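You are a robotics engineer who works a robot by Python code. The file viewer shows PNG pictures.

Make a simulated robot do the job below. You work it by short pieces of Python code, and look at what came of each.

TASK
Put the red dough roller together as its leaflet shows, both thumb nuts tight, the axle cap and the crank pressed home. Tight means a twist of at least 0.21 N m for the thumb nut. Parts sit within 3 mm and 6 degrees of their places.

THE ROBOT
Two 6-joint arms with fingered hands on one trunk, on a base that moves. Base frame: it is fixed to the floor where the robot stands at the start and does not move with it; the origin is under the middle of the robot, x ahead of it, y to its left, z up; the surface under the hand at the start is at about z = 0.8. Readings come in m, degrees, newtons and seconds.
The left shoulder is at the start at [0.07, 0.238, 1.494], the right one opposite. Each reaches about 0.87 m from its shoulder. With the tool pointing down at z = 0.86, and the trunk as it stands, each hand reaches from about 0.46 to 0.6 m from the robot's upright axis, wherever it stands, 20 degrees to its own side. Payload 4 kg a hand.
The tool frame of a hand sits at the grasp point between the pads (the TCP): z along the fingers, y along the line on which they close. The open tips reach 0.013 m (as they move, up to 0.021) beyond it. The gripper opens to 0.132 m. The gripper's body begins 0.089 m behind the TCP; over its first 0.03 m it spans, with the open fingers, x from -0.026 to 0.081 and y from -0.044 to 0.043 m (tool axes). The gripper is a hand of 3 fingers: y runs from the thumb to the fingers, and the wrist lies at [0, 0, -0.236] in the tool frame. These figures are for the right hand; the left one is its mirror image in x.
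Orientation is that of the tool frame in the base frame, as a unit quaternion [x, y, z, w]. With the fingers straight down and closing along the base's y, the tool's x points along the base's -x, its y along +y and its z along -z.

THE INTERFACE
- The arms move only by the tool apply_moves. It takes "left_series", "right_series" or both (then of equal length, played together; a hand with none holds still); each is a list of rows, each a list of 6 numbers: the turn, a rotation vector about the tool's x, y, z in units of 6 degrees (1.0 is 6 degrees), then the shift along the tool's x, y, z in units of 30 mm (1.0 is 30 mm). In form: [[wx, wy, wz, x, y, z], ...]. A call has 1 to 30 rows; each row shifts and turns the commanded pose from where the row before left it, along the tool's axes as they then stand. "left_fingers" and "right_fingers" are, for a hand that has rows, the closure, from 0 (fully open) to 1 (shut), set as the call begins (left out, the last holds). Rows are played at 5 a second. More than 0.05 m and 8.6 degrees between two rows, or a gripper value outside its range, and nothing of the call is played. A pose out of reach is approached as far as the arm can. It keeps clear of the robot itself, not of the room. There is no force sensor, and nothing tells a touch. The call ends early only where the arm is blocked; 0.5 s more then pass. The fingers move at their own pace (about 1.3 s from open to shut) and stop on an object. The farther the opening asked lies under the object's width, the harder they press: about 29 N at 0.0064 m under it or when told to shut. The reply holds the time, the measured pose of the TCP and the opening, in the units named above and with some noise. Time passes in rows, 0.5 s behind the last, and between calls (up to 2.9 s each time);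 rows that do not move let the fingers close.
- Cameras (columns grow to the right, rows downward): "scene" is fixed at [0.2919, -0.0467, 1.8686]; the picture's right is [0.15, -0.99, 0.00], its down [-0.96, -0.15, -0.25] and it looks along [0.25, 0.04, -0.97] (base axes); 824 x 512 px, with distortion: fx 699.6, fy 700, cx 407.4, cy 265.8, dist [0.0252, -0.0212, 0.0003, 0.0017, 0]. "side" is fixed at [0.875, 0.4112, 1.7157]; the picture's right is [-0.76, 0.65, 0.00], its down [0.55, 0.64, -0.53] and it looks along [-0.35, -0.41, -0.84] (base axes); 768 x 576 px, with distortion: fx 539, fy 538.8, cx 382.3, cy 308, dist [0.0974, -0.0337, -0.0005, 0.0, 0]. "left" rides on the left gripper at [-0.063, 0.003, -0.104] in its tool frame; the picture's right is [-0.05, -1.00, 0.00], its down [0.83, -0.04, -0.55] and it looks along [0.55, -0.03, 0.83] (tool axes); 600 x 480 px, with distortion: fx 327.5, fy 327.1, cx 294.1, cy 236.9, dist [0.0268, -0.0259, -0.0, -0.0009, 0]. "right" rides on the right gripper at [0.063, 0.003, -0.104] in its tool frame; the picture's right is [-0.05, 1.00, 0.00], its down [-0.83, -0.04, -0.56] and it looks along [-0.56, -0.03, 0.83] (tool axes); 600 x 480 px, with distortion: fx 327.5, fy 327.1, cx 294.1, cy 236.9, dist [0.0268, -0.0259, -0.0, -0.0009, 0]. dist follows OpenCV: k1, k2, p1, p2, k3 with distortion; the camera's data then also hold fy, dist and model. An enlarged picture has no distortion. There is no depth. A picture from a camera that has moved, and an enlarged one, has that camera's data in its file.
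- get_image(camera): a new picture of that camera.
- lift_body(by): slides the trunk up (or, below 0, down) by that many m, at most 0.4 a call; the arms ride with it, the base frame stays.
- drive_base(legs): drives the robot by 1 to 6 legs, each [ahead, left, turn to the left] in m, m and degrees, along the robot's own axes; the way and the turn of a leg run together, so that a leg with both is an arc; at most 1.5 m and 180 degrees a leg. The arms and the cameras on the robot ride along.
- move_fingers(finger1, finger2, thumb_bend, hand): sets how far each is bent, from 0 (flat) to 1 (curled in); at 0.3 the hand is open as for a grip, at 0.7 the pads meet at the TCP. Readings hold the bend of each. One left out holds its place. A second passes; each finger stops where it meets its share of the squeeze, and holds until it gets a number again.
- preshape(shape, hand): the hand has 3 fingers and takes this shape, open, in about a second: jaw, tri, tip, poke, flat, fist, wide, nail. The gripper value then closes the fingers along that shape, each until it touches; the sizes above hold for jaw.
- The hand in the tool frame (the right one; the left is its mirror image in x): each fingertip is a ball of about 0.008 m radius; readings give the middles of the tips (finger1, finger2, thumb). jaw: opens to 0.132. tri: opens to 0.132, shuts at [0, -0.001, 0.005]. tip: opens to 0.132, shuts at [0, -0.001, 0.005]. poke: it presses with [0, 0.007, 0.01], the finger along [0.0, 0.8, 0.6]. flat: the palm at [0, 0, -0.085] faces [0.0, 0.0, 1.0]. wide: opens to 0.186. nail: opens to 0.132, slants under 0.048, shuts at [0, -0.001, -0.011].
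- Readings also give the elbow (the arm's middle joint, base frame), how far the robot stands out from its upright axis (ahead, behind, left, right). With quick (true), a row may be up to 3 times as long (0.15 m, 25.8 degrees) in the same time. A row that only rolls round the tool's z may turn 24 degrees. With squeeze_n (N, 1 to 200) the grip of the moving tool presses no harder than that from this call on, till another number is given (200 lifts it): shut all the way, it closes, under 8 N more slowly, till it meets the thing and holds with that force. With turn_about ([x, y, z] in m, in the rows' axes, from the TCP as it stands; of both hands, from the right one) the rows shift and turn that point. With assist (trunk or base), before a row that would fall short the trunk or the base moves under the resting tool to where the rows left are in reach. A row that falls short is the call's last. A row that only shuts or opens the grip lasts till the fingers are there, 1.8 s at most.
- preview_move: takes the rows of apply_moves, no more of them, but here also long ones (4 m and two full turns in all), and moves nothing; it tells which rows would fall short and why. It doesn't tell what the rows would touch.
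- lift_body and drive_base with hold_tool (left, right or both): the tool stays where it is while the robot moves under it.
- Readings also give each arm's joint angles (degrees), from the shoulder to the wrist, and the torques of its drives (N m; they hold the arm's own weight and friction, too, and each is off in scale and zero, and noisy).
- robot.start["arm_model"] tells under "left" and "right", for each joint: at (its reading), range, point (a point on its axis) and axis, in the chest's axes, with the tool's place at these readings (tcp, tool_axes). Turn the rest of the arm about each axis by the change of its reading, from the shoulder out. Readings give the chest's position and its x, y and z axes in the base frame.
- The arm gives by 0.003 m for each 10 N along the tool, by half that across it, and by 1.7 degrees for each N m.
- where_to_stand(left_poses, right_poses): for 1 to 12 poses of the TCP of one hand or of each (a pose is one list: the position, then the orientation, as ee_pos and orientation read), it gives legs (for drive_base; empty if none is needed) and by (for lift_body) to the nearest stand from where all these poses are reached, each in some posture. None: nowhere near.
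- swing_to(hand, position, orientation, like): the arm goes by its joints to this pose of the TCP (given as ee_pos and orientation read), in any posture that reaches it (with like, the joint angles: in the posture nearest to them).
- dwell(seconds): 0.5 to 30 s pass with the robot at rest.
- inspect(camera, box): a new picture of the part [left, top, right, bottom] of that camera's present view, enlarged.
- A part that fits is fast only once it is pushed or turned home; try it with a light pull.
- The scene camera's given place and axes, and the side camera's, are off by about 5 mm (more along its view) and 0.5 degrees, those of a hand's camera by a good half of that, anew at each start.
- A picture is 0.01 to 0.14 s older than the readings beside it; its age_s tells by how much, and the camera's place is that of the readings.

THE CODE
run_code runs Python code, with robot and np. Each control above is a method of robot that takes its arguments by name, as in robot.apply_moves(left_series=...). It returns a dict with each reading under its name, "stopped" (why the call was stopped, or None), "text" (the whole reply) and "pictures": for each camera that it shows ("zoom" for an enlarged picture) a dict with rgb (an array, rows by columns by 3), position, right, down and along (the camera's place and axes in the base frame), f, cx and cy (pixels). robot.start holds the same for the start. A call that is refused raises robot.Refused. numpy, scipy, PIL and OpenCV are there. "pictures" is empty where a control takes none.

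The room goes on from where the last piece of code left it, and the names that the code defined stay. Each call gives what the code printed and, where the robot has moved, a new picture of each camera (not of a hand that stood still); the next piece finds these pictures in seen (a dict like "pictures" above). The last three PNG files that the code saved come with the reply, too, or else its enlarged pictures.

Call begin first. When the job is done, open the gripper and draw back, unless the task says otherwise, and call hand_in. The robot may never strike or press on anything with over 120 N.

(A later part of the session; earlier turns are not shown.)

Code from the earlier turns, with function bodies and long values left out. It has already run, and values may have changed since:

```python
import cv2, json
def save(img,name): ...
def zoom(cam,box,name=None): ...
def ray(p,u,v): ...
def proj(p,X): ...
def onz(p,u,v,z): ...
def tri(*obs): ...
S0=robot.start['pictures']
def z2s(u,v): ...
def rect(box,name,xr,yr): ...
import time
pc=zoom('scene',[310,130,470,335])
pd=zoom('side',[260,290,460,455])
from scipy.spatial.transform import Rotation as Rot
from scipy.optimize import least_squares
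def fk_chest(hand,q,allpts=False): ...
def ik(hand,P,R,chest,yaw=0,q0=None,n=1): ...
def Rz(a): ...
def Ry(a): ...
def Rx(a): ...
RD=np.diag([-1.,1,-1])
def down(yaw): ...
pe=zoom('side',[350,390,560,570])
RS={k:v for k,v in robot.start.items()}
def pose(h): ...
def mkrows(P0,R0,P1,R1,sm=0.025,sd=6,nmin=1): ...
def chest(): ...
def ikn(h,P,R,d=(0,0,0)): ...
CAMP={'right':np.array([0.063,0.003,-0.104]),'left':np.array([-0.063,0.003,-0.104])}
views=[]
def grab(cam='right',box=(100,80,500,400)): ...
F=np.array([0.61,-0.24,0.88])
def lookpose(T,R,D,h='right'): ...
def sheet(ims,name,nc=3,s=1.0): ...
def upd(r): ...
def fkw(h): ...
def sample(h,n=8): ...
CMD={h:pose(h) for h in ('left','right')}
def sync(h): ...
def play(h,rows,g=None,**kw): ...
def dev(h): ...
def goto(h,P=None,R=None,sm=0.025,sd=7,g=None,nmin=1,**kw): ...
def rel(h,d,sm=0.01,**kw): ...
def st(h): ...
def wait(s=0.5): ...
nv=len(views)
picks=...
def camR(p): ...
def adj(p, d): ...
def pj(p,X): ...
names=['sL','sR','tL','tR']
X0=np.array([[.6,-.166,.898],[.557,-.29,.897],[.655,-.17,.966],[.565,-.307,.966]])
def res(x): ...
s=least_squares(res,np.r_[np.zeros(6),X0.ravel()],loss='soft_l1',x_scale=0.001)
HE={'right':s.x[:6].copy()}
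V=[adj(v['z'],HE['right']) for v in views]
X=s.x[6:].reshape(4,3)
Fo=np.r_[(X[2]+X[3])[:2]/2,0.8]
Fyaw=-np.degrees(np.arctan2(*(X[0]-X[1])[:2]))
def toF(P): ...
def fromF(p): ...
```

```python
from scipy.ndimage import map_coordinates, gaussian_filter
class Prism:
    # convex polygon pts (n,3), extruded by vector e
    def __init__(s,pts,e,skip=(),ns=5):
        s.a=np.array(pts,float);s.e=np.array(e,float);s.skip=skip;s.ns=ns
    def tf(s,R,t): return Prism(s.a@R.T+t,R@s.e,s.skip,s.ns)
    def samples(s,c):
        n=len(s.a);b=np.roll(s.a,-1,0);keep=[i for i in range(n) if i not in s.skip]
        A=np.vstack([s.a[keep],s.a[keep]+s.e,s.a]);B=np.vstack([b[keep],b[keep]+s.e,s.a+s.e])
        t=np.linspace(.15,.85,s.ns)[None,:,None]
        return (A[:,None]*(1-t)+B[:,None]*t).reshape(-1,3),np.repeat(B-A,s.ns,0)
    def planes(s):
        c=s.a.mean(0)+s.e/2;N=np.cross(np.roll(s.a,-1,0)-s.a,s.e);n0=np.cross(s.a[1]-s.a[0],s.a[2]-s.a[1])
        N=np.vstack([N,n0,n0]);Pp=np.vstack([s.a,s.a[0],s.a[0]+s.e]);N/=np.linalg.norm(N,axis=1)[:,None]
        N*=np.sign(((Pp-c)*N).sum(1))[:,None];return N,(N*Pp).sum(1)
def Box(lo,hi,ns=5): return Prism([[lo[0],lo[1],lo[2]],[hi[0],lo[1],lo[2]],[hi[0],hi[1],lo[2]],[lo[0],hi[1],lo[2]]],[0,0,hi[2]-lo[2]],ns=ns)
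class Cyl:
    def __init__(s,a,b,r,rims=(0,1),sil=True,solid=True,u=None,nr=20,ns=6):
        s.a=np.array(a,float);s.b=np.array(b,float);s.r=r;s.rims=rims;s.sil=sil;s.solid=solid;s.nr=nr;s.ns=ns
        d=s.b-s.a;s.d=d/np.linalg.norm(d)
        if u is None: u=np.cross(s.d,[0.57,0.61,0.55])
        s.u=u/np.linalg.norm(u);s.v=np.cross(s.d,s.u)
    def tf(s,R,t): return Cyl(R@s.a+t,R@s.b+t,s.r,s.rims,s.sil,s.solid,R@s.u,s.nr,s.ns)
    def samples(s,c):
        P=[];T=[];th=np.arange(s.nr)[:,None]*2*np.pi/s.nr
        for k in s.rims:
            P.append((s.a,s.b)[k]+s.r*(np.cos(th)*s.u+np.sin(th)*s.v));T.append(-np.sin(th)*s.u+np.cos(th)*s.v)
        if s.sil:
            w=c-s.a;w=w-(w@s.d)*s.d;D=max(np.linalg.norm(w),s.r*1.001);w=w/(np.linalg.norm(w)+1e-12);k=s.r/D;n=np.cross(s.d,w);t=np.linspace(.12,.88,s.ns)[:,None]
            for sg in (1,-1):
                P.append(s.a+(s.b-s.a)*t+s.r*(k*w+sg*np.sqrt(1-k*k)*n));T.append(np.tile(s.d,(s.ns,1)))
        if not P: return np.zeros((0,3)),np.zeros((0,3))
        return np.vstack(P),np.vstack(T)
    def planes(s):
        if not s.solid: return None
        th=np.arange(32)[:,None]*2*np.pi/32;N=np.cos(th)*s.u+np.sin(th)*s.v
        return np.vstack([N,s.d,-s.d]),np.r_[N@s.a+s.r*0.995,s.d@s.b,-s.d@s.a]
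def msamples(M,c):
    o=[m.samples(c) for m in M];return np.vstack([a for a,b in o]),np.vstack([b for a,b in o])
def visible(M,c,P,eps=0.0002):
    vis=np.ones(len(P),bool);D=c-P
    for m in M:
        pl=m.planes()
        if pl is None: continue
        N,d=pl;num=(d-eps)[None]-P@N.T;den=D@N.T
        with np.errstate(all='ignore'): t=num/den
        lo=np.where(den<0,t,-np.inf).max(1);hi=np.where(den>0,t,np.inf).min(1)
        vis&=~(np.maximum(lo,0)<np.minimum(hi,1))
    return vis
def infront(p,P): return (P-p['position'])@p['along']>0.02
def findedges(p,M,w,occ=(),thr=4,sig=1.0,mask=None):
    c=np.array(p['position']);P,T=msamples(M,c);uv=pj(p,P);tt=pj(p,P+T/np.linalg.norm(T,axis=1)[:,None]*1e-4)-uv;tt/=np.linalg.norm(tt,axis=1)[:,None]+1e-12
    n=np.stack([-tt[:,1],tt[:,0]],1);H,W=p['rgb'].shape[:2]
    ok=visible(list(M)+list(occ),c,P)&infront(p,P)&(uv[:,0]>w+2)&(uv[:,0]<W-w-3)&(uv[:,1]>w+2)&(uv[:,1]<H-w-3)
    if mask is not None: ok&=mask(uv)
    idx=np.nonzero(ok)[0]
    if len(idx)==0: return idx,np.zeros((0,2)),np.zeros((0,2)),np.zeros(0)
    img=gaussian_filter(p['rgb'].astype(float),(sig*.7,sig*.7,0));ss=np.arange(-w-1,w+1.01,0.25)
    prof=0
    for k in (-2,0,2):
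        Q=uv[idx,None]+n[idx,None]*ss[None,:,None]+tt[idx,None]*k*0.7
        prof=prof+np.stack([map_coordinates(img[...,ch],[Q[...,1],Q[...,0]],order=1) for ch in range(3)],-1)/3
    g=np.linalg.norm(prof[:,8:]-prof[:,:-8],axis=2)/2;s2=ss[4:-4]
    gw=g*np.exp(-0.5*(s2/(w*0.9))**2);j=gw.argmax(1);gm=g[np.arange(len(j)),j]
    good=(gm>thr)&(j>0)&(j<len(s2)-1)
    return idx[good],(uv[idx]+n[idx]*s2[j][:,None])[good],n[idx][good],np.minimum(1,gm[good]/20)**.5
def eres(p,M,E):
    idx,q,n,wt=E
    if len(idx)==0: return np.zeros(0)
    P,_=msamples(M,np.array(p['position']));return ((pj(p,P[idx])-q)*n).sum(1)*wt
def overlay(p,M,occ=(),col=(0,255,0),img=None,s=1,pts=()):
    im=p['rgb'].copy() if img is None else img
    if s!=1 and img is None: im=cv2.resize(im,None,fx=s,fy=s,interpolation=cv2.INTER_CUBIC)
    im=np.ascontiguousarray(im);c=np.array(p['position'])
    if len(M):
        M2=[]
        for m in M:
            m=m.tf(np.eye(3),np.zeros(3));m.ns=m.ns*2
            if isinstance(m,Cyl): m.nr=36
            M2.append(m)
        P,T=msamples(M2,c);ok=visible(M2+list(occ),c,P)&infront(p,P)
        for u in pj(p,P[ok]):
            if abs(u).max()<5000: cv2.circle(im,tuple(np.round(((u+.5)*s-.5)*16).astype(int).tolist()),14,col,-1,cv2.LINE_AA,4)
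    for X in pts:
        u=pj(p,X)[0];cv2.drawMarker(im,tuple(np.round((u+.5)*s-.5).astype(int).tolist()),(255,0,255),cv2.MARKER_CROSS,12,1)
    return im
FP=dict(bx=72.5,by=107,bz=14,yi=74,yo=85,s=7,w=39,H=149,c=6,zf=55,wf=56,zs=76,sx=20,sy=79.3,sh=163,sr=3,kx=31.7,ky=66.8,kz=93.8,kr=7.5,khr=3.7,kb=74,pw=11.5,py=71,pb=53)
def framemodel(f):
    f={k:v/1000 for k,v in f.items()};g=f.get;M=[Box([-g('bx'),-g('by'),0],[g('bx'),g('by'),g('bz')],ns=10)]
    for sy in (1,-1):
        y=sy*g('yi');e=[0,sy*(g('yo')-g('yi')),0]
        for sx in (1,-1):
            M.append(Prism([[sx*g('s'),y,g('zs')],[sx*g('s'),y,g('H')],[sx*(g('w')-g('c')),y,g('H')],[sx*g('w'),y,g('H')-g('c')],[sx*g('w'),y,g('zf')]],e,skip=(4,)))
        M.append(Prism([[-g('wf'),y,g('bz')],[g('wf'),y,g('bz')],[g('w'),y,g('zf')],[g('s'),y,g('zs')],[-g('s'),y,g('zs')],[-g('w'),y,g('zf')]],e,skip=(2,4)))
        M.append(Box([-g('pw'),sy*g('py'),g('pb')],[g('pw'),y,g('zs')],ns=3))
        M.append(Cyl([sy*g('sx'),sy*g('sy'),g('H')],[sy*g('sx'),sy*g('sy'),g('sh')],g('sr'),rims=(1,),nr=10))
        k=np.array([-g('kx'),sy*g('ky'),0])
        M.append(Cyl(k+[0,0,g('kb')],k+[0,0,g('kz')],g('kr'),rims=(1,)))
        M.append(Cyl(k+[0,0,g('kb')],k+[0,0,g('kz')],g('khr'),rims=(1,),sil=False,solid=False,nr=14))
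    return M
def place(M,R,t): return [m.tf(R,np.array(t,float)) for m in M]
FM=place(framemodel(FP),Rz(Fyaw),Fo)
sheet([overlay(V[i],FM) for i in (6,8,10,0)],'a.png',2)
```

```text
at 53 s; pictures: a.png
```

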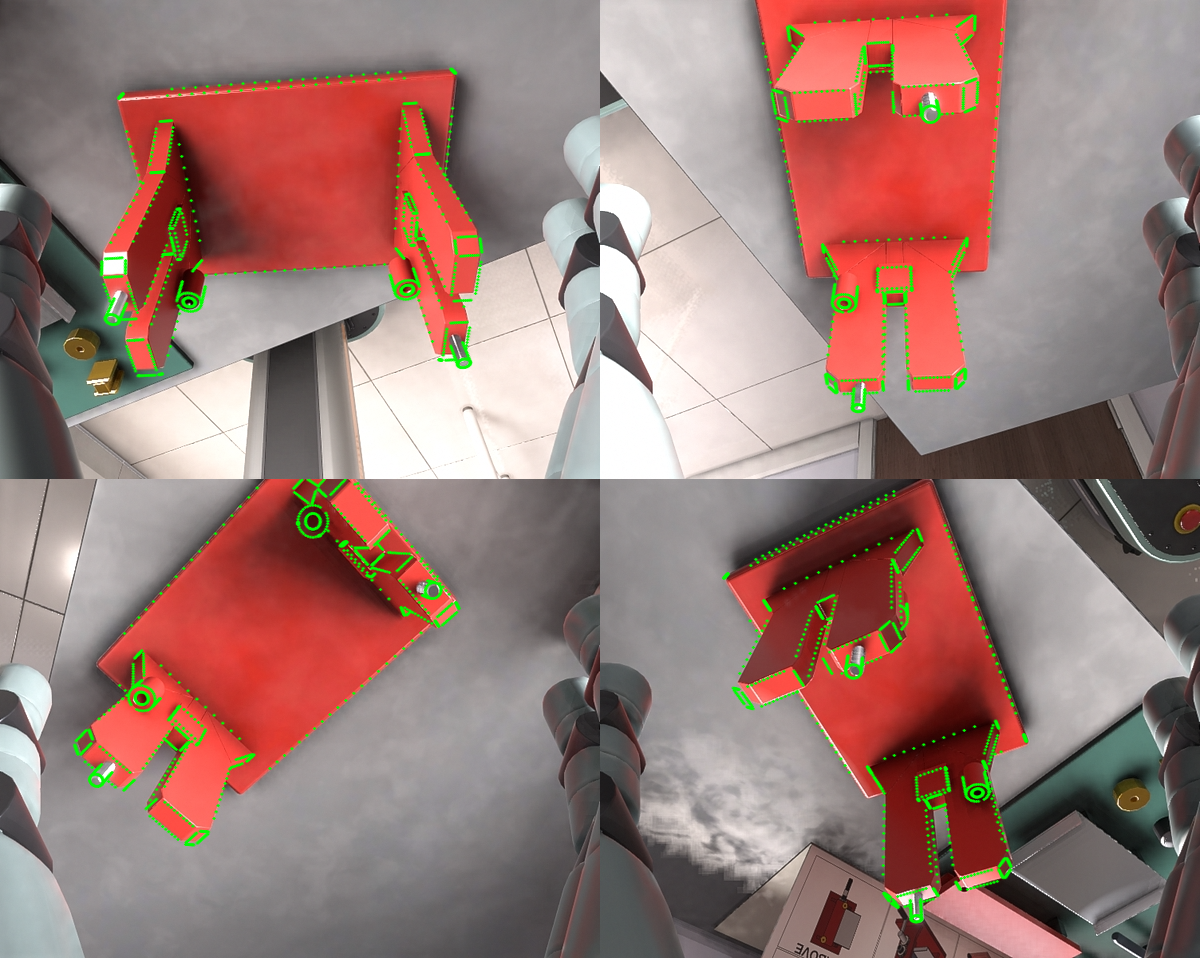

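```python
t0=time.time()
FK=list(FP.keys());FP['H']=147;FP['c']=5
nF=len(FK);nV=len(views)
x=np.r_[Fo[:2]*1000,Fyaw,[FP[k] for k in FK],HE['right'][:3]*1000,np.degrees(HE['right'][3:]),np.zeros(6*nV)]
x00=x.copy()
def d6(v): return np.r_[v[:3]/1000,np.radians(v[3:])]
def unpack(x):
    M=place(framemodel(dict(zip(FK,x[3:3+nF]))),Rz(x[2]),[x[0]/1000,x[1]/1000,0.8]);he=d6(x[3+nF:9+nF])
    return M,[adj(adj(views[i]['z'],he),d6(x[9+nF+6*i:15+nF+6*i])) for i in range(nV)]
from scipy.sparse import lil_matrix
for w in (6,4,3,2):
    M,C=unpack(x);E=[findedges(c,M,w) for c in C]
    def res(x):
        M,C=unpack(x);r=[eres(c,M,e)/1.5 for c,e in zip(C,E)]
        r=[np.sign(a)*np.sqrt(2*0.25*(np.sqrt(1+a*a/0.25)-1)) for a in r]
        return np.concatenate(r+[(x[9+nF:].reshape(-1,6)/[.7,.7,.7,.12,.12,.12]).ravel(),x[3+nF:9+nF]/[3,3,3,.3,.3,.3],(x[3:3+nF]-x00[3:3+nF])/3])
    ns=[len(e[0]) for e in E];N=sum(ns);Sp=lil_matrix((N+6*nV+6+nF,len(x)),dtype=int);Sp[:,:9+nF]=1;o=0
    for i,n in enumerate(ns): Sp[o:o+n,9+nF+6*i:15+nF+6*i]=1;Sp[N+6*i:N+6*i+6,9+nF+6*i:15+nF+6*i]=1;o+=n
    from scipy.optimize._numdiff import approx_derivative
    for it in range(4):
        r0=res(x);J=approx_derivative(res,x,method='2-point',abs_step=1e-3,sparsity=Sp).toarray();x=x-np.linalg.solve(J.T@J,J.T@r0)
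    print(w,N,res(x)[:N].std()*1.5,time.time()-t0)
print(x[:3],dict(zip(FK,x[3:3+nF].round(2).tolist())));print(x[3+nF:9+nF]);print(x[9+nF:].reshape(-1,6).round(2))
FP=dict(zip(FK,x[3:3+nF]));Fo=np.array([x[0]/1000,x[1]/1000,.8]);Fyaw=x[2];HE['right']=d6(x[3+nF:9+nF]);FM,C=unpack(x)
sheet([overlay(C[i],FM) for i in (8,10)],'a.png',2)
```

```text
6 5762 1.054426060038611 8.182445049285889
4 5752 0.7343439610464134 15.281085014343262
3 5741 0.5807315640888424 24.378366470336914
2 5686 0.44432552147780063 34.14993977546692
[ 610.9705 -241.1378  -18.9895] {'bx': 73.5, 'by': 108.68, 'bz': 13.95, 'yi': 74.97, 'yo': 86.38, 's': 6.59, 'w': 39.84, 'H': 147.38, 'c': 7.94, 'zf': 56.37, 'wf': 55.66, 'zs': 76.21, 'sx': 19.94, 'sy': 80.43, 'sh': 164.02, 'sr': 2.7, 'kx': 31.97, 'ky': 67.89, 'kz': 92.67, 'kr': 7.38, 'khr': 3.66, 'kb': 74.01, 'pw': 11.75, 'py': 70.61, 'pb': 48.29}
[-2.4912 -1.2154  2.1614  0.1579  0.0591  0.0719]
[[-0.75  0.73 -0.26  0.06 -0.04  0.05]
 [ 0.83 -0.38 -0.32  0.08  0.11  0.01]
 [-0.13 -0.13 -0.9  -0.02  0.09 -0.01]
 [-1.14  0.1  -0.68 -0.02 -0.06 -0.07]
 [-0.21 -0.44  0.85 -0.09 -0.09 -0.01]
 [ 0.74 -0.44  0.29  0.02  0.09  0.04]
 [-0.08  0.6   0.19 -0.08  0.02  0.02]
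 [-0.32 -0.44  0.74 -0.03 -0.09 -0.02]
 [-0.23 -0.52 -0.09 -0.02 -0.11 -0.06]
 [ 0.4  -0.11  0.06  0.01  0.01  0.07]
 [ 0.53  0.24 -0.08  0.06 -0.02  0.03]
 [ 0.23  0.72  0.32  0.07  0.1  -0.01]]
at 53 s; pictures: a.png
```

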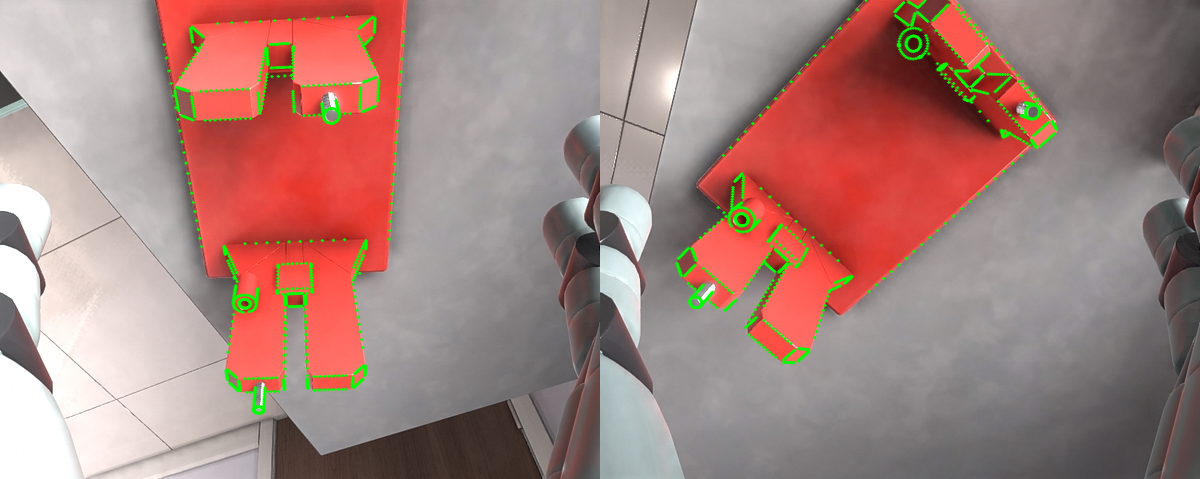

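```python
for uv in [(120,300),(160,385),(200,470)]: print(onz(S0['left'],*uv,0.0))
goto('right',[0.60,-0.24,1.06],down(-90))
sync('left')
Pl=[0.56,0.42,1.13]
for Rl in (Rz(-60)@Ry(20)@RD,Rz(-90)@Ry(0)@RD,Rz(-90)@Ry(-25)@RD): print(ikn('left',Pl,Rl))
```

```text
[-0.5665  1.041   0.    ]
[-1.2612  0.9722  0.    ]
[-2.4134  0.8578  0.    ]
(array([-52.2, 147. ,   0. , 103.3, 117.4, -36.5,  59.3]), np.float64(0.0359))
(array([-51.1, 140.9,   0. , 101.5, 129.2, -30.8,  14.2]), np.float64(0.0))
(array([-52.7, 127.9,   0. ,  90.3, 164. , -41.9, -27.8]), np.float64(0.0093))
at 54 s; pictures: scene, right, side
```

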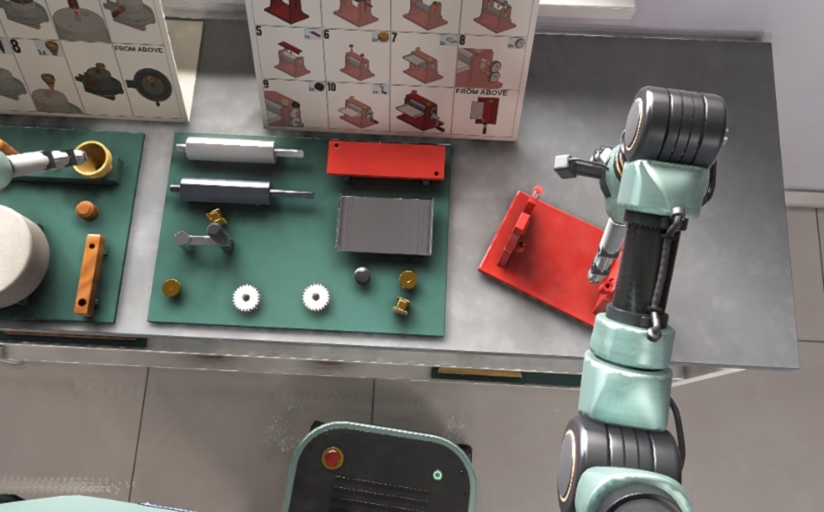

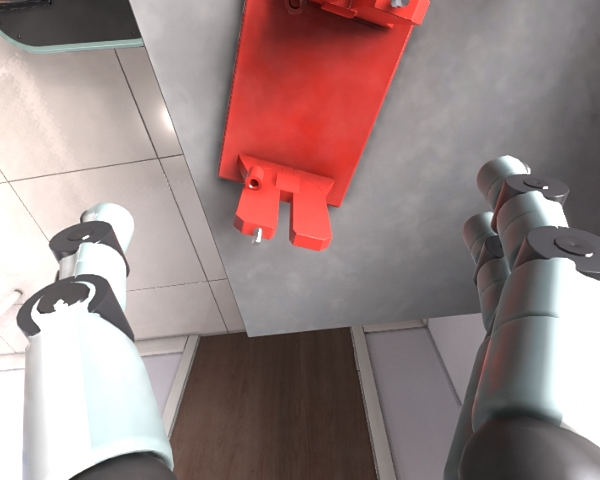

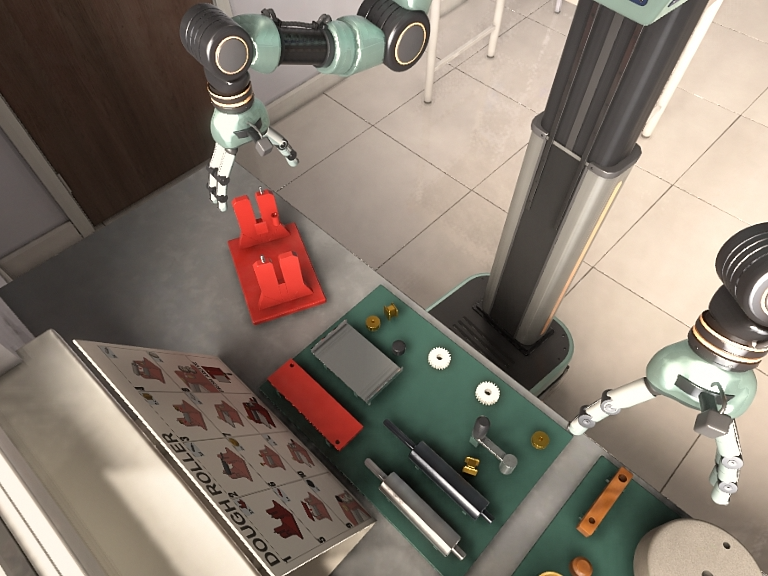

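```python
def fkq(h,q):
    p,R,pts=fk_chest(h,q,True);Cc=Rz(RS['robot x, y, heading'][2]);return chest()+Cc@p,Cc@R,[chest()+Cc@a for a in pts]
def quat(R): return [float(v) for v in Rot.from_matrix(R).as_quat()]
def swing(h,P,R,like=None):
    a=dict(hand=h,position=[float(v) for v in P],orientation=quat(R))
    if like is not None: a['like']=[float(v) for v in like]
    r=upd(robot.swing_to(**a));CMD[h]=(np.array(P,float),R);return r
qpark=[-50,14,0,128,10,-78,90]
P,R,pts=fkq('left',qpark);print(P,R,pts[3],pts[5])
q0=np.array(RS['left_joint angles'])
for t in np.linspace(0,1,6): print(fkq('left',q0*(1-t)+np.array(qpark)*t)[0])
swing('left',P,R,qpark);st('left');print(RS['stands out'])
```

```text
[0.2474 0.2726 0.9371] [[-0.9887  0.1495 -0.0115]
 [ 0.1496  0.9887 -0.0119]
 [ 0.0096 -0.0135 -0.9999]] [-0.0486  0.3167  1.2708] [0.2502 0.2754 1.1735]
[0.5248 0.4548 1.1178]
[0.4718 0.4333 1.0587]
[0.4156 0.4027 1.0101]
[0.3581 0.3647 0.9733]
[0.3013 0.3208 0.9489]
[0.2474 0.2726 0.9371]
left P [0.2475 0.2735 0.9364] eul [-8.8  0.7 -0.5] dev [ 0.1  0.9 -0.7] [ 0.28  0.06 -0.23] w 0.1319 q [-50.2, 14.5, 0.0, 128.2, 10.0, -77.8, 90.2] tq [-3.94, 1.74, 0.98, 5.6, 0.03, -0.07, 0.0]
[0.582, 0.235, 0.378, 0.294]
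at 58 s; pictures: scene, left, side
```

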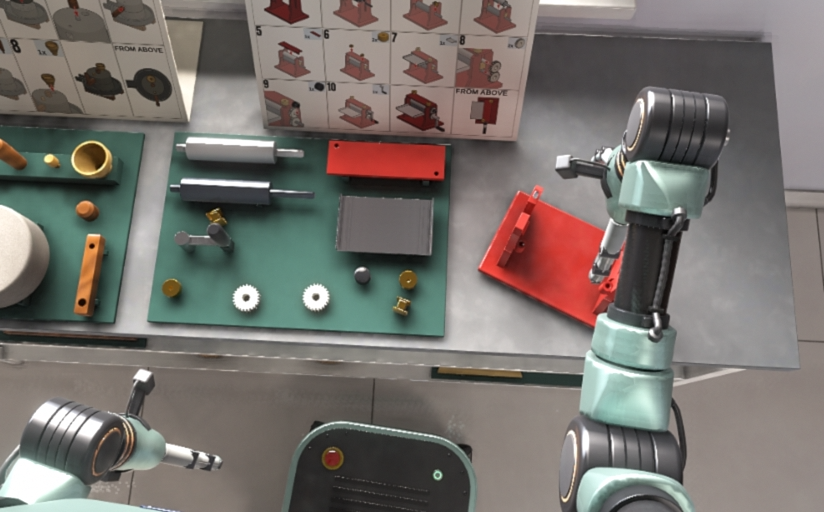

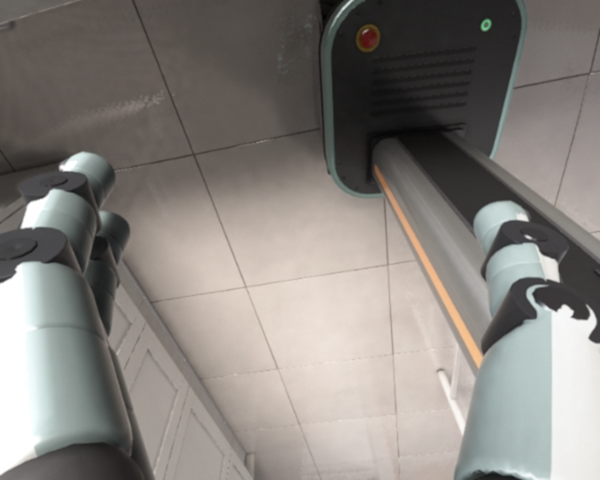

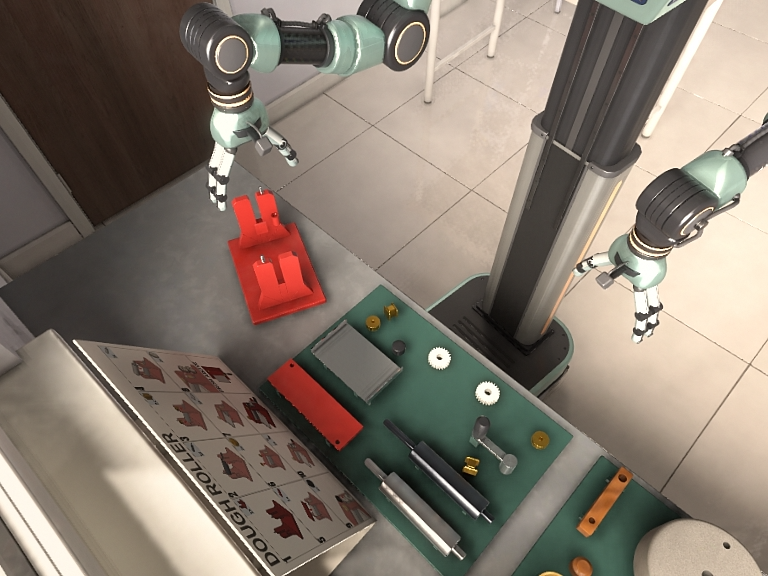

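```python
def drive(legs,**kw):
    r=upd(robot.drive_base(legs=legs,**kw));wait(2.0);sync('left');sync('right');print('base',RS['robot x, y, heading']);return r
def lift(by,**kw):
    r=upd(robot.lift_body(by=float(by),**kw));wait(0.7);sync('left');sync('right');print('chest',RS['chest position']);return r
def drive_to(x,y,th=5.6):
    bx,by,bt=RS['robot x, y, heading'];d=Rz(bt).T@[x-bx,y-by,0];legs=[]
    if abs(th-bt)>1.0:
        legs.append([0,0,float(th-bt)]);d=Rz(th).T@[x-bx,y-by,0]
    legs.append([float(d[0]),float(d[1]),0]);return drive(legs)
def hz(box=(100,80,500,400),cam='right'): return adj(zoom(cam,box),HE[cam])
def fixedpics():
    return zoom('scene',[470,170,660,340]),zoom('side',[210,175,350,330])
drive_to(0.085,0.24)
mv=[]
for yaw,T,D in [(0,[0.66,0.06,0.82],0.25),(-85,[0.66,0.04,0.82],0.27),(-175,[0.56,0.03,0.82],0.25),(-120,[0.53,0.04,0.82],0.25)]:
    R=down(yaw);P=lookpose(np.array(T),R,D);q,e=ikn('right',P,R);print(P,q,e)
    try: goto('right',P,R)
    except RuntimeError as ex: print(ex)
    wait();mv.append(hz((60,40,540,424)));st('right')
sheet([v['rgb'] for v in mv],'a.png',2)
```

```text
base [0.0887, 0.2366, 5.6]
[0.5832 0.0645 0.9231] [ 11.4  -2.5   0.   79.2  -2.5 -90.7 -83.9] 0.0
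right P [0.5822 0.0665 0.9242] eul [0.  0.1 0. ] dev [-1.   2.   1.1] [0.   0.11 0.  ] w 0.1317 q [11.0, -2.7, 0.0, 80.1, -2.7, -91.0, -84.1] tq [7.38, 0.04, 0.71, 3.66, 0.11, 0.03, 0.02]
[0.6574 0.1281 0.9397] [ 28.4  -8.2   0.   56.9  -7.2 -85.7   5.1] 0.0
right P [0.6567 0.1284 0.9405] eul [-84.9  -0.2   0.3] dev [-0.7  0.3  0.8] [-0.15 -0.33  0.11] w 0.1317 q [27.4, -8.5, 0.0, 58.9, -7.7, -86.2, 4.9] tq [10.42, -1.28, -0.04, 3.86, 0.08, 0.09, -0.07]
[0.6369 0.0322 0.9231] [ 21.4   2.4   0.   65.3   2.2 -86.9  89.6] 0.0
right P [0.6367 0.0342 0.9234] eul [-174.8    0.1    0.2] dev [-0.2  2.   0.3] [-0.22 -0.12  0.16] w 0.1317 q [20.9, 2.1, 0.0, 66.5, 1.8, -87.3, 89.6] tq [9.64, 1.43, 0.32, 4.01, 0.07, 0.1, -0.03]
[0.5723 0.1042 0.9231] [ 10.2  -8.3   0.   80.   -8.2 -90.4  37. ] 0.0
right P [0.5723 0.1062 0.9247] eul [-120.     0.3   -0.1] dev [0.  2.  1.6] [ 0.31 -0.08  0.  ] w 0.1317 q [9.7, -8.5, 0.0, 81.1, -8.1, -90.7, 36.9] tq [7.3, -1.04, 0.4, 4.21, 0.08, 0.05, -0.04]
at 76 s; pictures: scene, right, left, side, a.png
```

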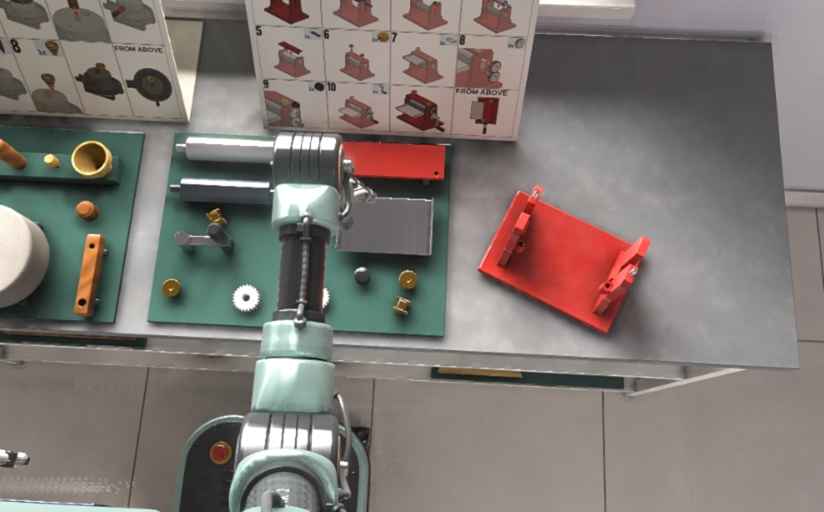

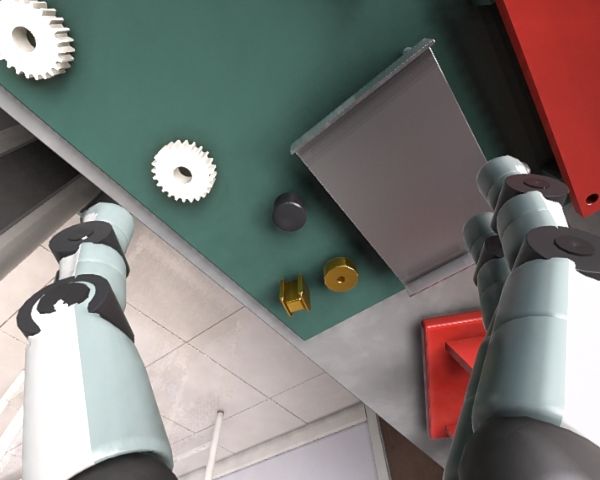

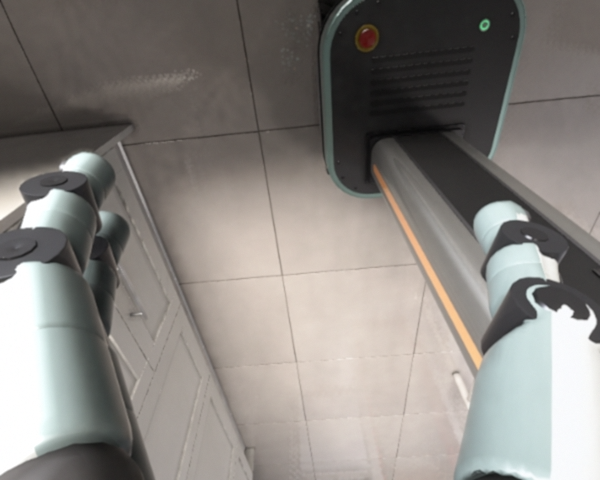

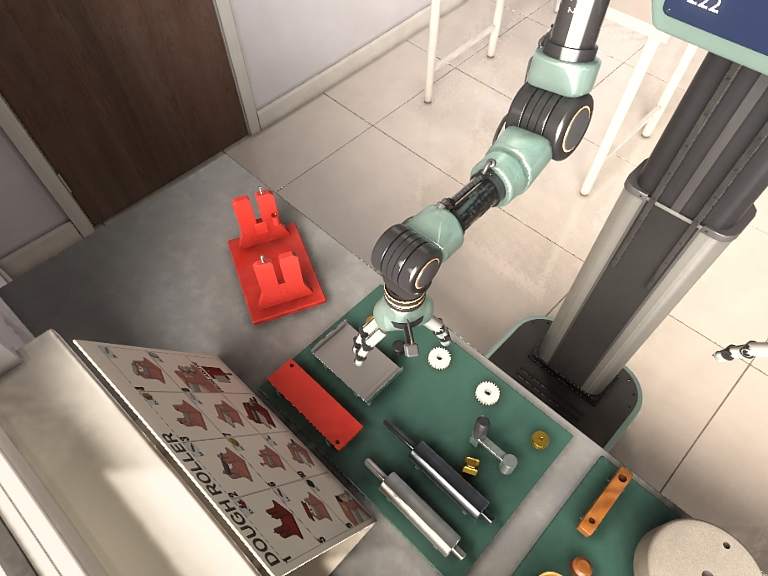

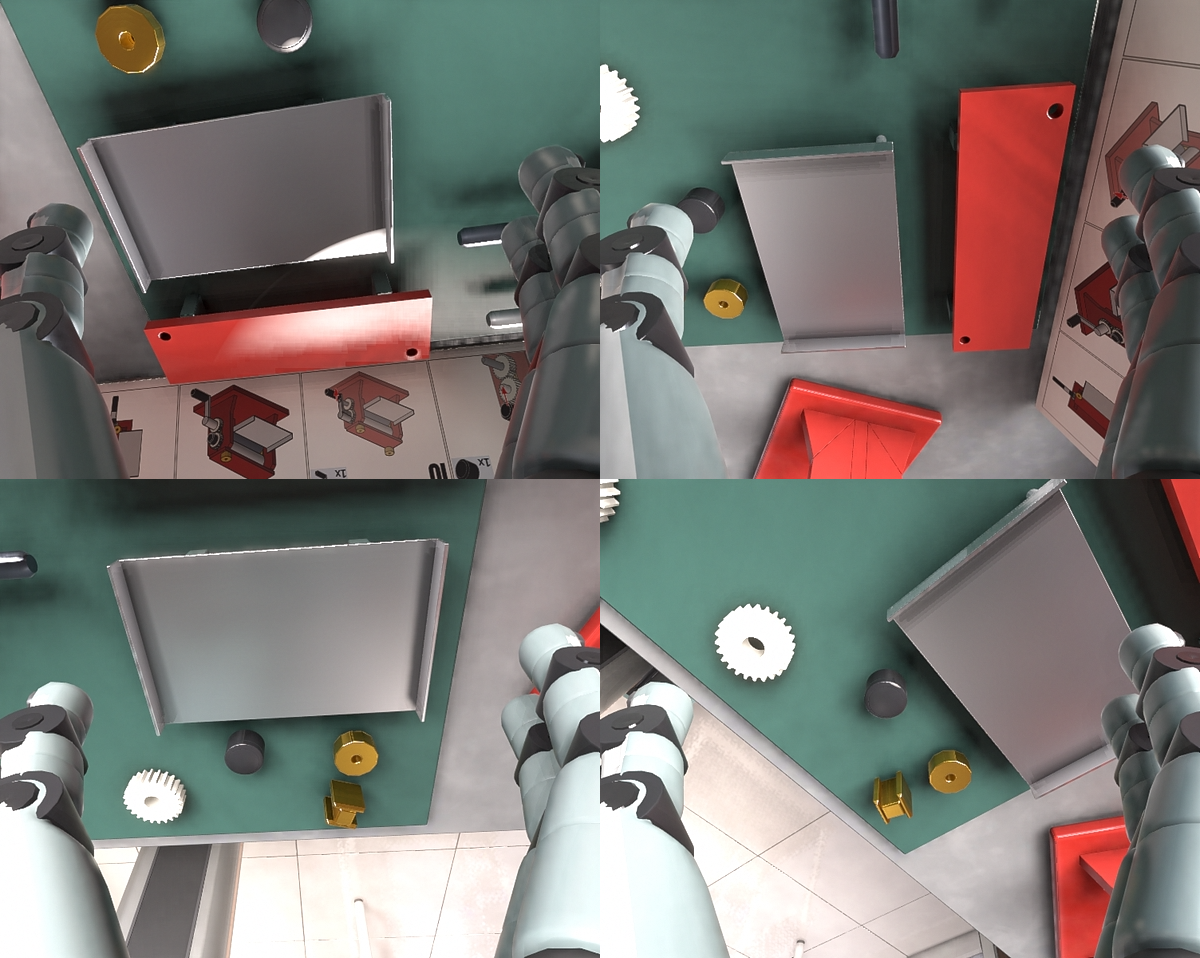

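```python
fx0=fixedpics()
goto('right',[0.58,0.04,1.0],down(-85))
drive_to(0.085,0.47)
ml=[]
for yaw,T,D in [(0,[0.68,0.28,0.82],0.26),(-85,[0.65,0.29,0.82],0.28),(-175,[0.57,0.28,0.82],0.26),(-120,[0.54,0.30,0.82],0.27),(50,[0.64,0.28,0.82],0.27)]:
    R=down(yaw);P=lookpose(np.array(T),R,D);q,e=ikn('right',P,R);print(P,q,e)
    try:
        if yaw==50: goto('right',[0.58,0.26,0.96],down(-30))
        goto('right',P,R)
    except RuntimeError as ex: print(ex)
    wait();ml.append(hz((60,40,540,424)));st('right')
sheet([v['rgb'] for v in ml],'a.png',3)
```

```text
base [0.0824, 0.4712, 5.4]
[0.5976 0.2848 0.9314] [ 14.9  -0.7   0.   75.8  -0.6 -90.9 -84.4] 0.0
right P [0.5969 0.2874 0.9322] eul [-0.1  0.   0.1] dev [-0.7  2.6  0.8] [ 0.11  0.   -0.11] w 0.1317 q [13.6, -0.5, 0.0, 78.1, -0.4, -91.6, -84.3] tq [8.25, 0.76, 0.36, 4.11, 0.1, 0.07, -0.05]
[0.6472 0.3836 0.948 ] [ 28.1 -11.1   0.   58.   -9.8 -86.7   6.3] 0.0
right P [0.6456 0.3854 0.9479] eul [-85.1   0.1  -0.1] dev [-1.6  1.8 -0.1] [ 0.08  0.08 -0.06] w 0.1317 q [26.8, -11.2, 0.0, 60.8, -9.9, -88.1, 6.0] tq [10.05, -1.89, 0.56, 3.97, 0.08, 0.12, -0.1]
[0.6525 0.2824 0.9314] [ 26.3   0.3   0.   59.3   0.3 -85.8  90.2] 0.0
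right P [0.6519 0.2819 0.9316] eul [-175.1   -0.1    0.1] dev [-0.6 -0.5  0.2] [-0.12  0.11 -0.07] w 0.1317 q [25.0, 0.5, 0.0, 62.0, 0.3, -87.0, 90.3] tq [9.69, 0.87, 0.26, 3.69, 0.03, 0.1, -0.12]
[0.5884 0.3736 0.9397] [ 15.  -12.6   0.   75.6 -12.2 -91.1  38.5] 0.0
!! right hand out of reach, approached as far as the arm can: row 7 (row 7: the arm would meet the robot's body; short by 0.011 m and 5.0 degrees)
move fell short
right P [0.6019 0.3543 0.9375] eul [-132.2   -0.2    0.1] dev [ 0.1 -0.1  0. ] [0. 0. 0.] w 0.1317 q [16.5, -9.6, 0.0, 74.3, -9.2, -91.1, 50.5] tq [8.83, -1.37, 0.12, 3.72, 0.11, 0.16, -0.07]
[0.5796 0.2159 0.9397] [ 48.6  18.5   0.    2.   37.2 -70.5 172. ] 0.1336
right P [0.5799 0.2153 0.9392] eul [50.2 -0.1  0.3] dev [ 0.3 -0.6 -0.5] [0.31 0.15 0.21] w 0.1317 q [9.5, 9.8, 0.0, 83.9, 10.0, -93.6, -135.7] tq [7.0, 3.89, 0.76, 3.98, 0.08, 0.08, 0.0]
at 102 s; pictures: scene, right, left, side, a.png
```

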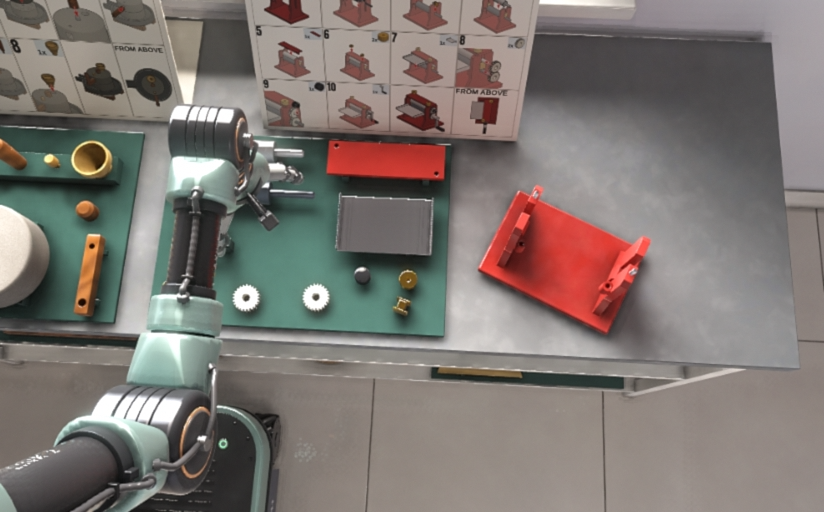

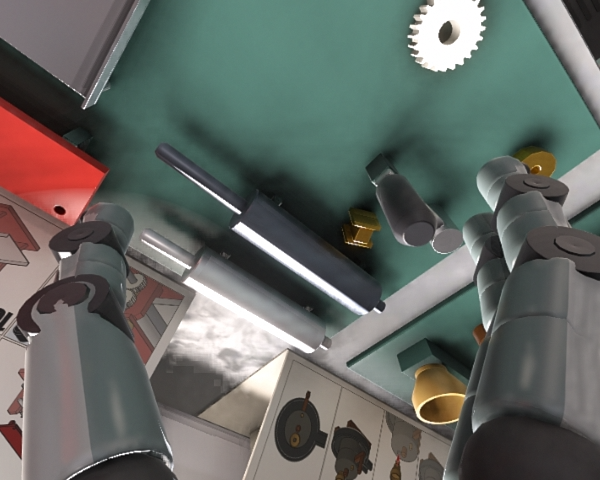

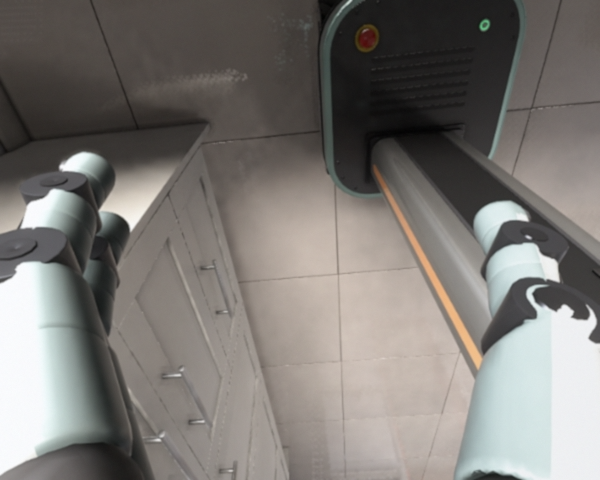

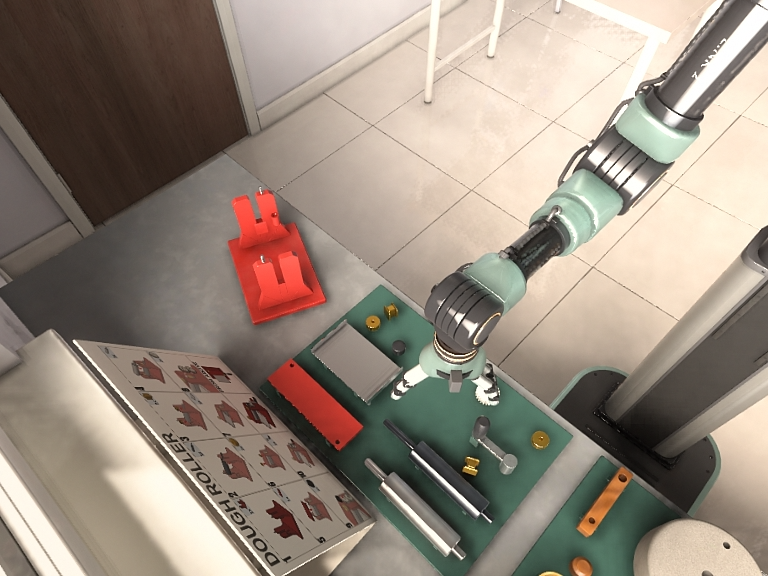

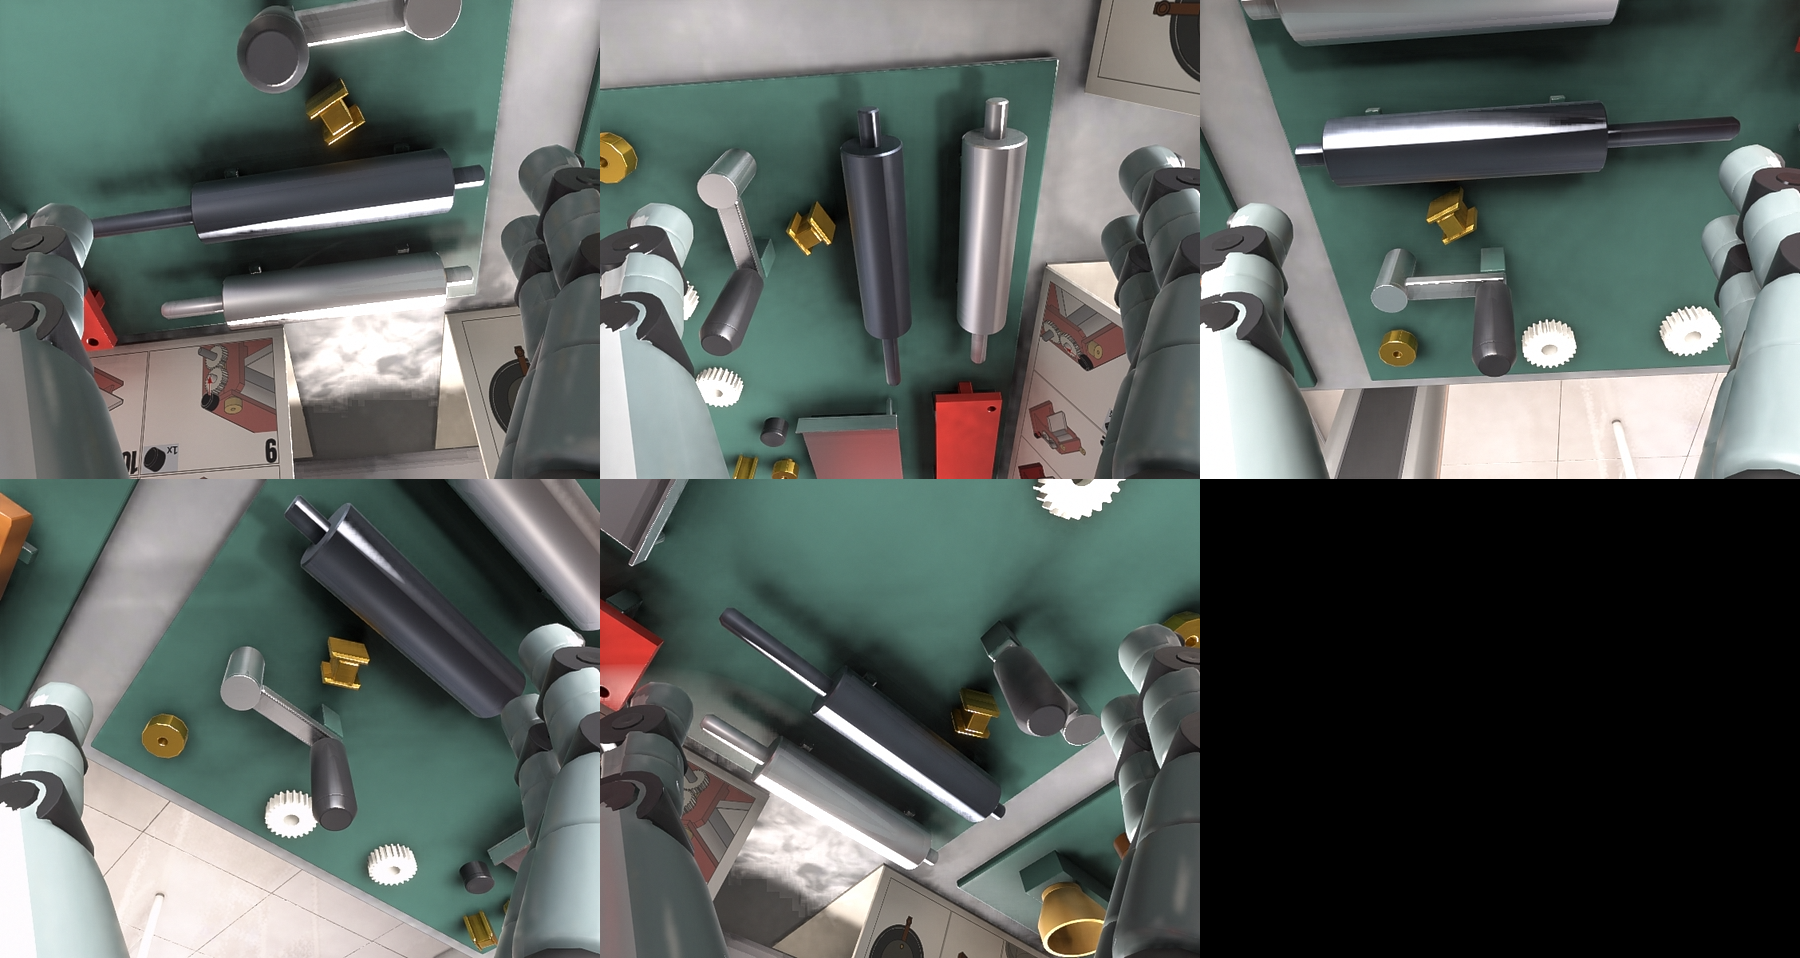

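```python
def fit(fn,x0,cams,ws=(6,4,3,2),sig=None,occ=(),camsig=None,verbose=True,thr=4,masks=None):
    x0=np.array(x0,float);n=len(x0);nc=len(cams);sig=np.full(n,10.) if sig is None else np.array(sig,float)
    x=np.r_[x0,np.zeros(6*nc)] if camsig is not None else x0.copy()
    def cs(x): return cams if camsig is None else [adj(c,d6(x[n+6*i:n+6*i+6])) for i,c in enumerate(cams)]
    for w in ws:
        M=fn(x[:n]);E=[findedges(c,M,w,occ,thr,mask=None if masks is None else masks[i]) for i,c in enumerate(cs(x))]
        def res(x):
            M=fn(x[:n]);a=np.concatenate([eres(c,M,e)/1.5 for c,e in zip(cs(x),E)])
            a=np.sign(a)*np.sqrt(0.25*np.log1p(a*a/0.25))
            r=[a,(x[:n]-x0)/sig]
            if camsig is not None: r.append((x[n:].reshape(-1,6)/camsig).ravel())
            return np.concatenate(r)
        for it in range(5):
            r0=res(x);J=approx_derivative(res,x,method='2-point',abs_step=1e-3);dx=np.linalg.solve(J.T@J,J.T@r0)
            for k in (1,.5,.2,.05):
                if (res(x-k*dx)**2).sum()<(r0**2).sum(): x=x-k*dx;break
    M=fn(x[:n]);C=cs(x)
    if verbose: print('n',[len(e[0]) for e in E],'med',[round(float(np.median(np.abs(eres(c,M,e)))),2) if len(e[0]) else None for c,e in zip(C,E)])
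    return x[:n],M,C
def rollermodel(r=18,L=70,ra=6,ls=89,ll=143):
    # axis along y, long axle toward -y
    k=1e-3
    return [Cyl([0,-L*k,0],[0,L*k,0],r*k,nr=28,ns=14),Cyl([0,L*k,0],[0,ls*k,0],ra*k,rims=(1,),nr=14),Cyl([0,-L*k,0],[0,-(ll-5)*k,0],ra*k,rims=(),ns=10),Cyl([0,-(ll-5)*k,0],[0,-ll*k,0],ra*k*0.6,rims=(1,),sil=False,nr=10)]
def Rypr(y,p=0,r=0): return Rz(y)@Ry(p)@Rx(r)
for n,o in [('dark short',[(0,484,176),(1,269,109),(2,96,157),(3,292,26)]),('dark long',[(1,294,382),(2,538,127),(4,124,135)]),('light short',[(0,471,274),(1,397,101),(4,336,380)]),('light long',[(0,163,311),(1,379,360),(4,106,242)]),
  ('handle top',[(0,272,59),(1,116,342),(2,295,362),(3,334,337),(4,446,242)]),('hub top',[(1,116,189),(2,189,298),(3,241,213),(4,481,251)]),('nutL',[(2,198,354),(3,163,262)]),('gearL',[(2,350,350),(3,291,340)]),('gearR',[(2,491,337),(3,392,390)]),('blockL',[(0,336,118),(1,212,233),(2,252,223),(3,344,192),(4,378,242)])]:
    print(n,*tri(*[(ml[i],u,v) for i,u,v in o]))
for n,o in [('holeR',[(0,164,336),(1,365,340)]),('holeL',[(0,411,352),(1,455,110)]),('nutR',[(0,127,41),(1,123,304),(2,356,281),(3,350,298)]),('cap',[(0,285,28),(2,244,278),(3,286,221)]),('gearR',[(2,152,323),(3,155,167)]),('blockR',[(2,344,336),(3,291,326)]),
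  ('trayNL',[(0,390,95),(1,122,162),(2,159,255),(3,289,140)]),('trayNR',[(0,78,147),(1,182,352),(2,423,242),(3,435,318)]),('trayFL',[(0,393,264),(1,292,148),(2,108,87)]),('trayFR',[(0,146,292),(1,305,347),(2,448,64)])]:
    print(n,*tri(*[(mv[i],u,v) for i,u,v in o]))
```

```text
dark short [0.6316 0.3866 0.8288] [0.0002, 0.0009, 0.0001, 0.0008]
dark long [0.6543 0.1587 0.8255] [0.0008, 0.0012, 0.0005]
light short [0.6998 0.3932 0.8273] [0.0005, 0.0003, 0.0008]
light long [0.7213 0.1904 0.8263] [0.0013, 0.0007, 0.0013]
handle top [0.5551 0.2804 0.8978] [0.001, 0.0006, 0.0009, 0.0014, 0.0006]
hub top [0.5487 0.3436 0.844 ] [0.0007, 0.0003, 0.0007, 0.001]
nutL [0.4722 0.3492 0.8209] [0.0002, 0.0002]
gearL [0.4751 0.2331 0.8158] [0.0002, 0.0002]
gearR [0.4934 0.1289 0.8167] [0.0002, 0.0002]
blockL [0.5945 0.3063 0.8289] [0.0012, 0.0024, 0.0011, 0.0023, 0.0004]
holeR [ 0.7161 -0.0286  0.834 ] [0.0, 0.0]
holeL [0.7394 0.1364 0.8341] [0.0004, 0.0004]
nutR [ 0.5422 -0.0083  0.8239] [0.0004, 0.0006, 0.001, 0.0005]
cap [0.5401 0.062  0.8234] [0.0009, 0.0005, 0.0013]
gearR [0.4971 0.1264 0.8204] [0.0004, 0.0004]
blockR [ 0.4984 -0.0049  0.8286] [0.001, 0.001]
trayNL [0.5687 0.1061 0.8401] [0.0011, 0.0007, 0.0004, 0.0007]
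trayNR [ 0.5837 -0.0373  0.8408] [0.0002, 0.0009, 0.0011, 0.0007]
trayFL [0.6577 0.1158 0.8418] [0.001, 0.0011, 0.0009]
trayFR [ 0.6719 -0.0279  0.8421] [0.0008, 0.0003, 0.0006]
at 102 s; pictures: none, as the robot has not moved
```

```python
CS=[.6,.6,.6,.1,.1,.1]
def rfn(x): return place(rollermodel(*x[4:9]),Rz(x[3]),x[:3]/1000)
xd,Md,_=fit(rfn,[640.5,298,827,5.7,18,70,6,89,140],ml,camsig=CS);print(xd)
xl,Ml,_=fit(rfn,[709,305,827,6,18,70,6,89,115],ml,camsig=CS);print(xl)
def platemodel(a=28,b=90,t=6,hx=20,hy=80.5,hr=3.6):
    k=1e-3
    return [Box([-a*k,-b*k,-t*k],[a*k,b*k,0],ns=12)]+[Cyl([s*hx*k,s*hy*k,-t*k],[s*hx*k,s*hy*k,0],hr*k,rims=(1,),sil=False,solid=False,nr=16) for s in (1,-1)]
def pfn(x): return place(platemodel(*x[4:10]),Rz(x[3]),x[:3]/1000)
xp,Mp,_=fit(pfn,[727.7,54,834,5.8,28,89,6,20,81,3.6],mv[:2]+[ml[1],ml[4]],camsig=CS);print(xp)
def fitcam(zs,M,ws=(14,8,5,3),x0=None,sig=[6,6,8,.6,.6,.6],occ=()):
    x=np.zeros(6) if x0 is None else np.array(x0,float);xs=x.copy()
    for w in ws:
        E=[findedges(adj(z,d6(x)),M,w,occ) for z in zs]
        def res(x):
            a=np.concatenate([eres(adj(z,d6(x)),M,e)/1.5 for z,e in zip(zs,E)]);a=np.sign(a)*np.sqrt(0.5*np.log1p(a*a/0.5))
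            return np.r_[a,(x-xs)/sig]
        x=least_squares(res,x,diff_step=None,x_scale=sig).x
    print('cam',x,[len(e[0]) for e in E],[round(float(np.median(np.abs(eres(adj(z,d6(x)),M,e)))),2) for z,e in zip(zs,E)]);return x
sc0=zoom('scene',[310,130,470,335])
xsc=fitcam([fx0[0],sc0,pc],FM+Mp,ws=(20,14,8,5,3));xsi=fitcam([fx0[1],pd,pe],FM+Mp+Md+Ml,ws=(20,14,8,5,3))
HE['scene']=d6(xsc);HE['side']=d6(xsi)
ALL=FM+Mp+Md+Ml
sheet([overlay(adj(fx0[0],HE['scene']),ALL),overlay(adj(fx0[1],HE['side']),ALL),overlay(adj(pc,HE['scene']),ALL),overlay(adj(pe,HE['side']),ALL)],'a.png',2)
```

```text
n [100, 102, 98, 99, 99] med [0.18, 0.25, 0.46, 0.36, 0.18]
[640.004  297.4003 825.2385   5.6935  17.8517  69.0534   5.7441  88.9734 139.4181]
n [97, 107, 33, 19, 107] med [0.36, 0.21, 0.2, 0.49, 0.22]
[709.3964 304.0109 825.6333   5.706   17.8273  68.861    5.9095  88.8033 115.12  ]
n [164, 176, 96, 56] med [0.25, 0.25, 0.0, 0.5]
[727.8372  54.3994 833.3575   5.9272  28.0769  92.821    0.      20.3917  80.7412   3.527 ]
cam [ 6.8741 -4.5749  0.7064 -0.2521 -0.3665  0.0171] [538, 431, 434] [0.29, 0.26, 0.26]
cam [ 1.0462  2.7558  5.2809  0.2326 -0.2235 -0.2751] [508, 278, 293] [0.44, 0.64, 0.5]
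at 102 s; pictures: a.png
```

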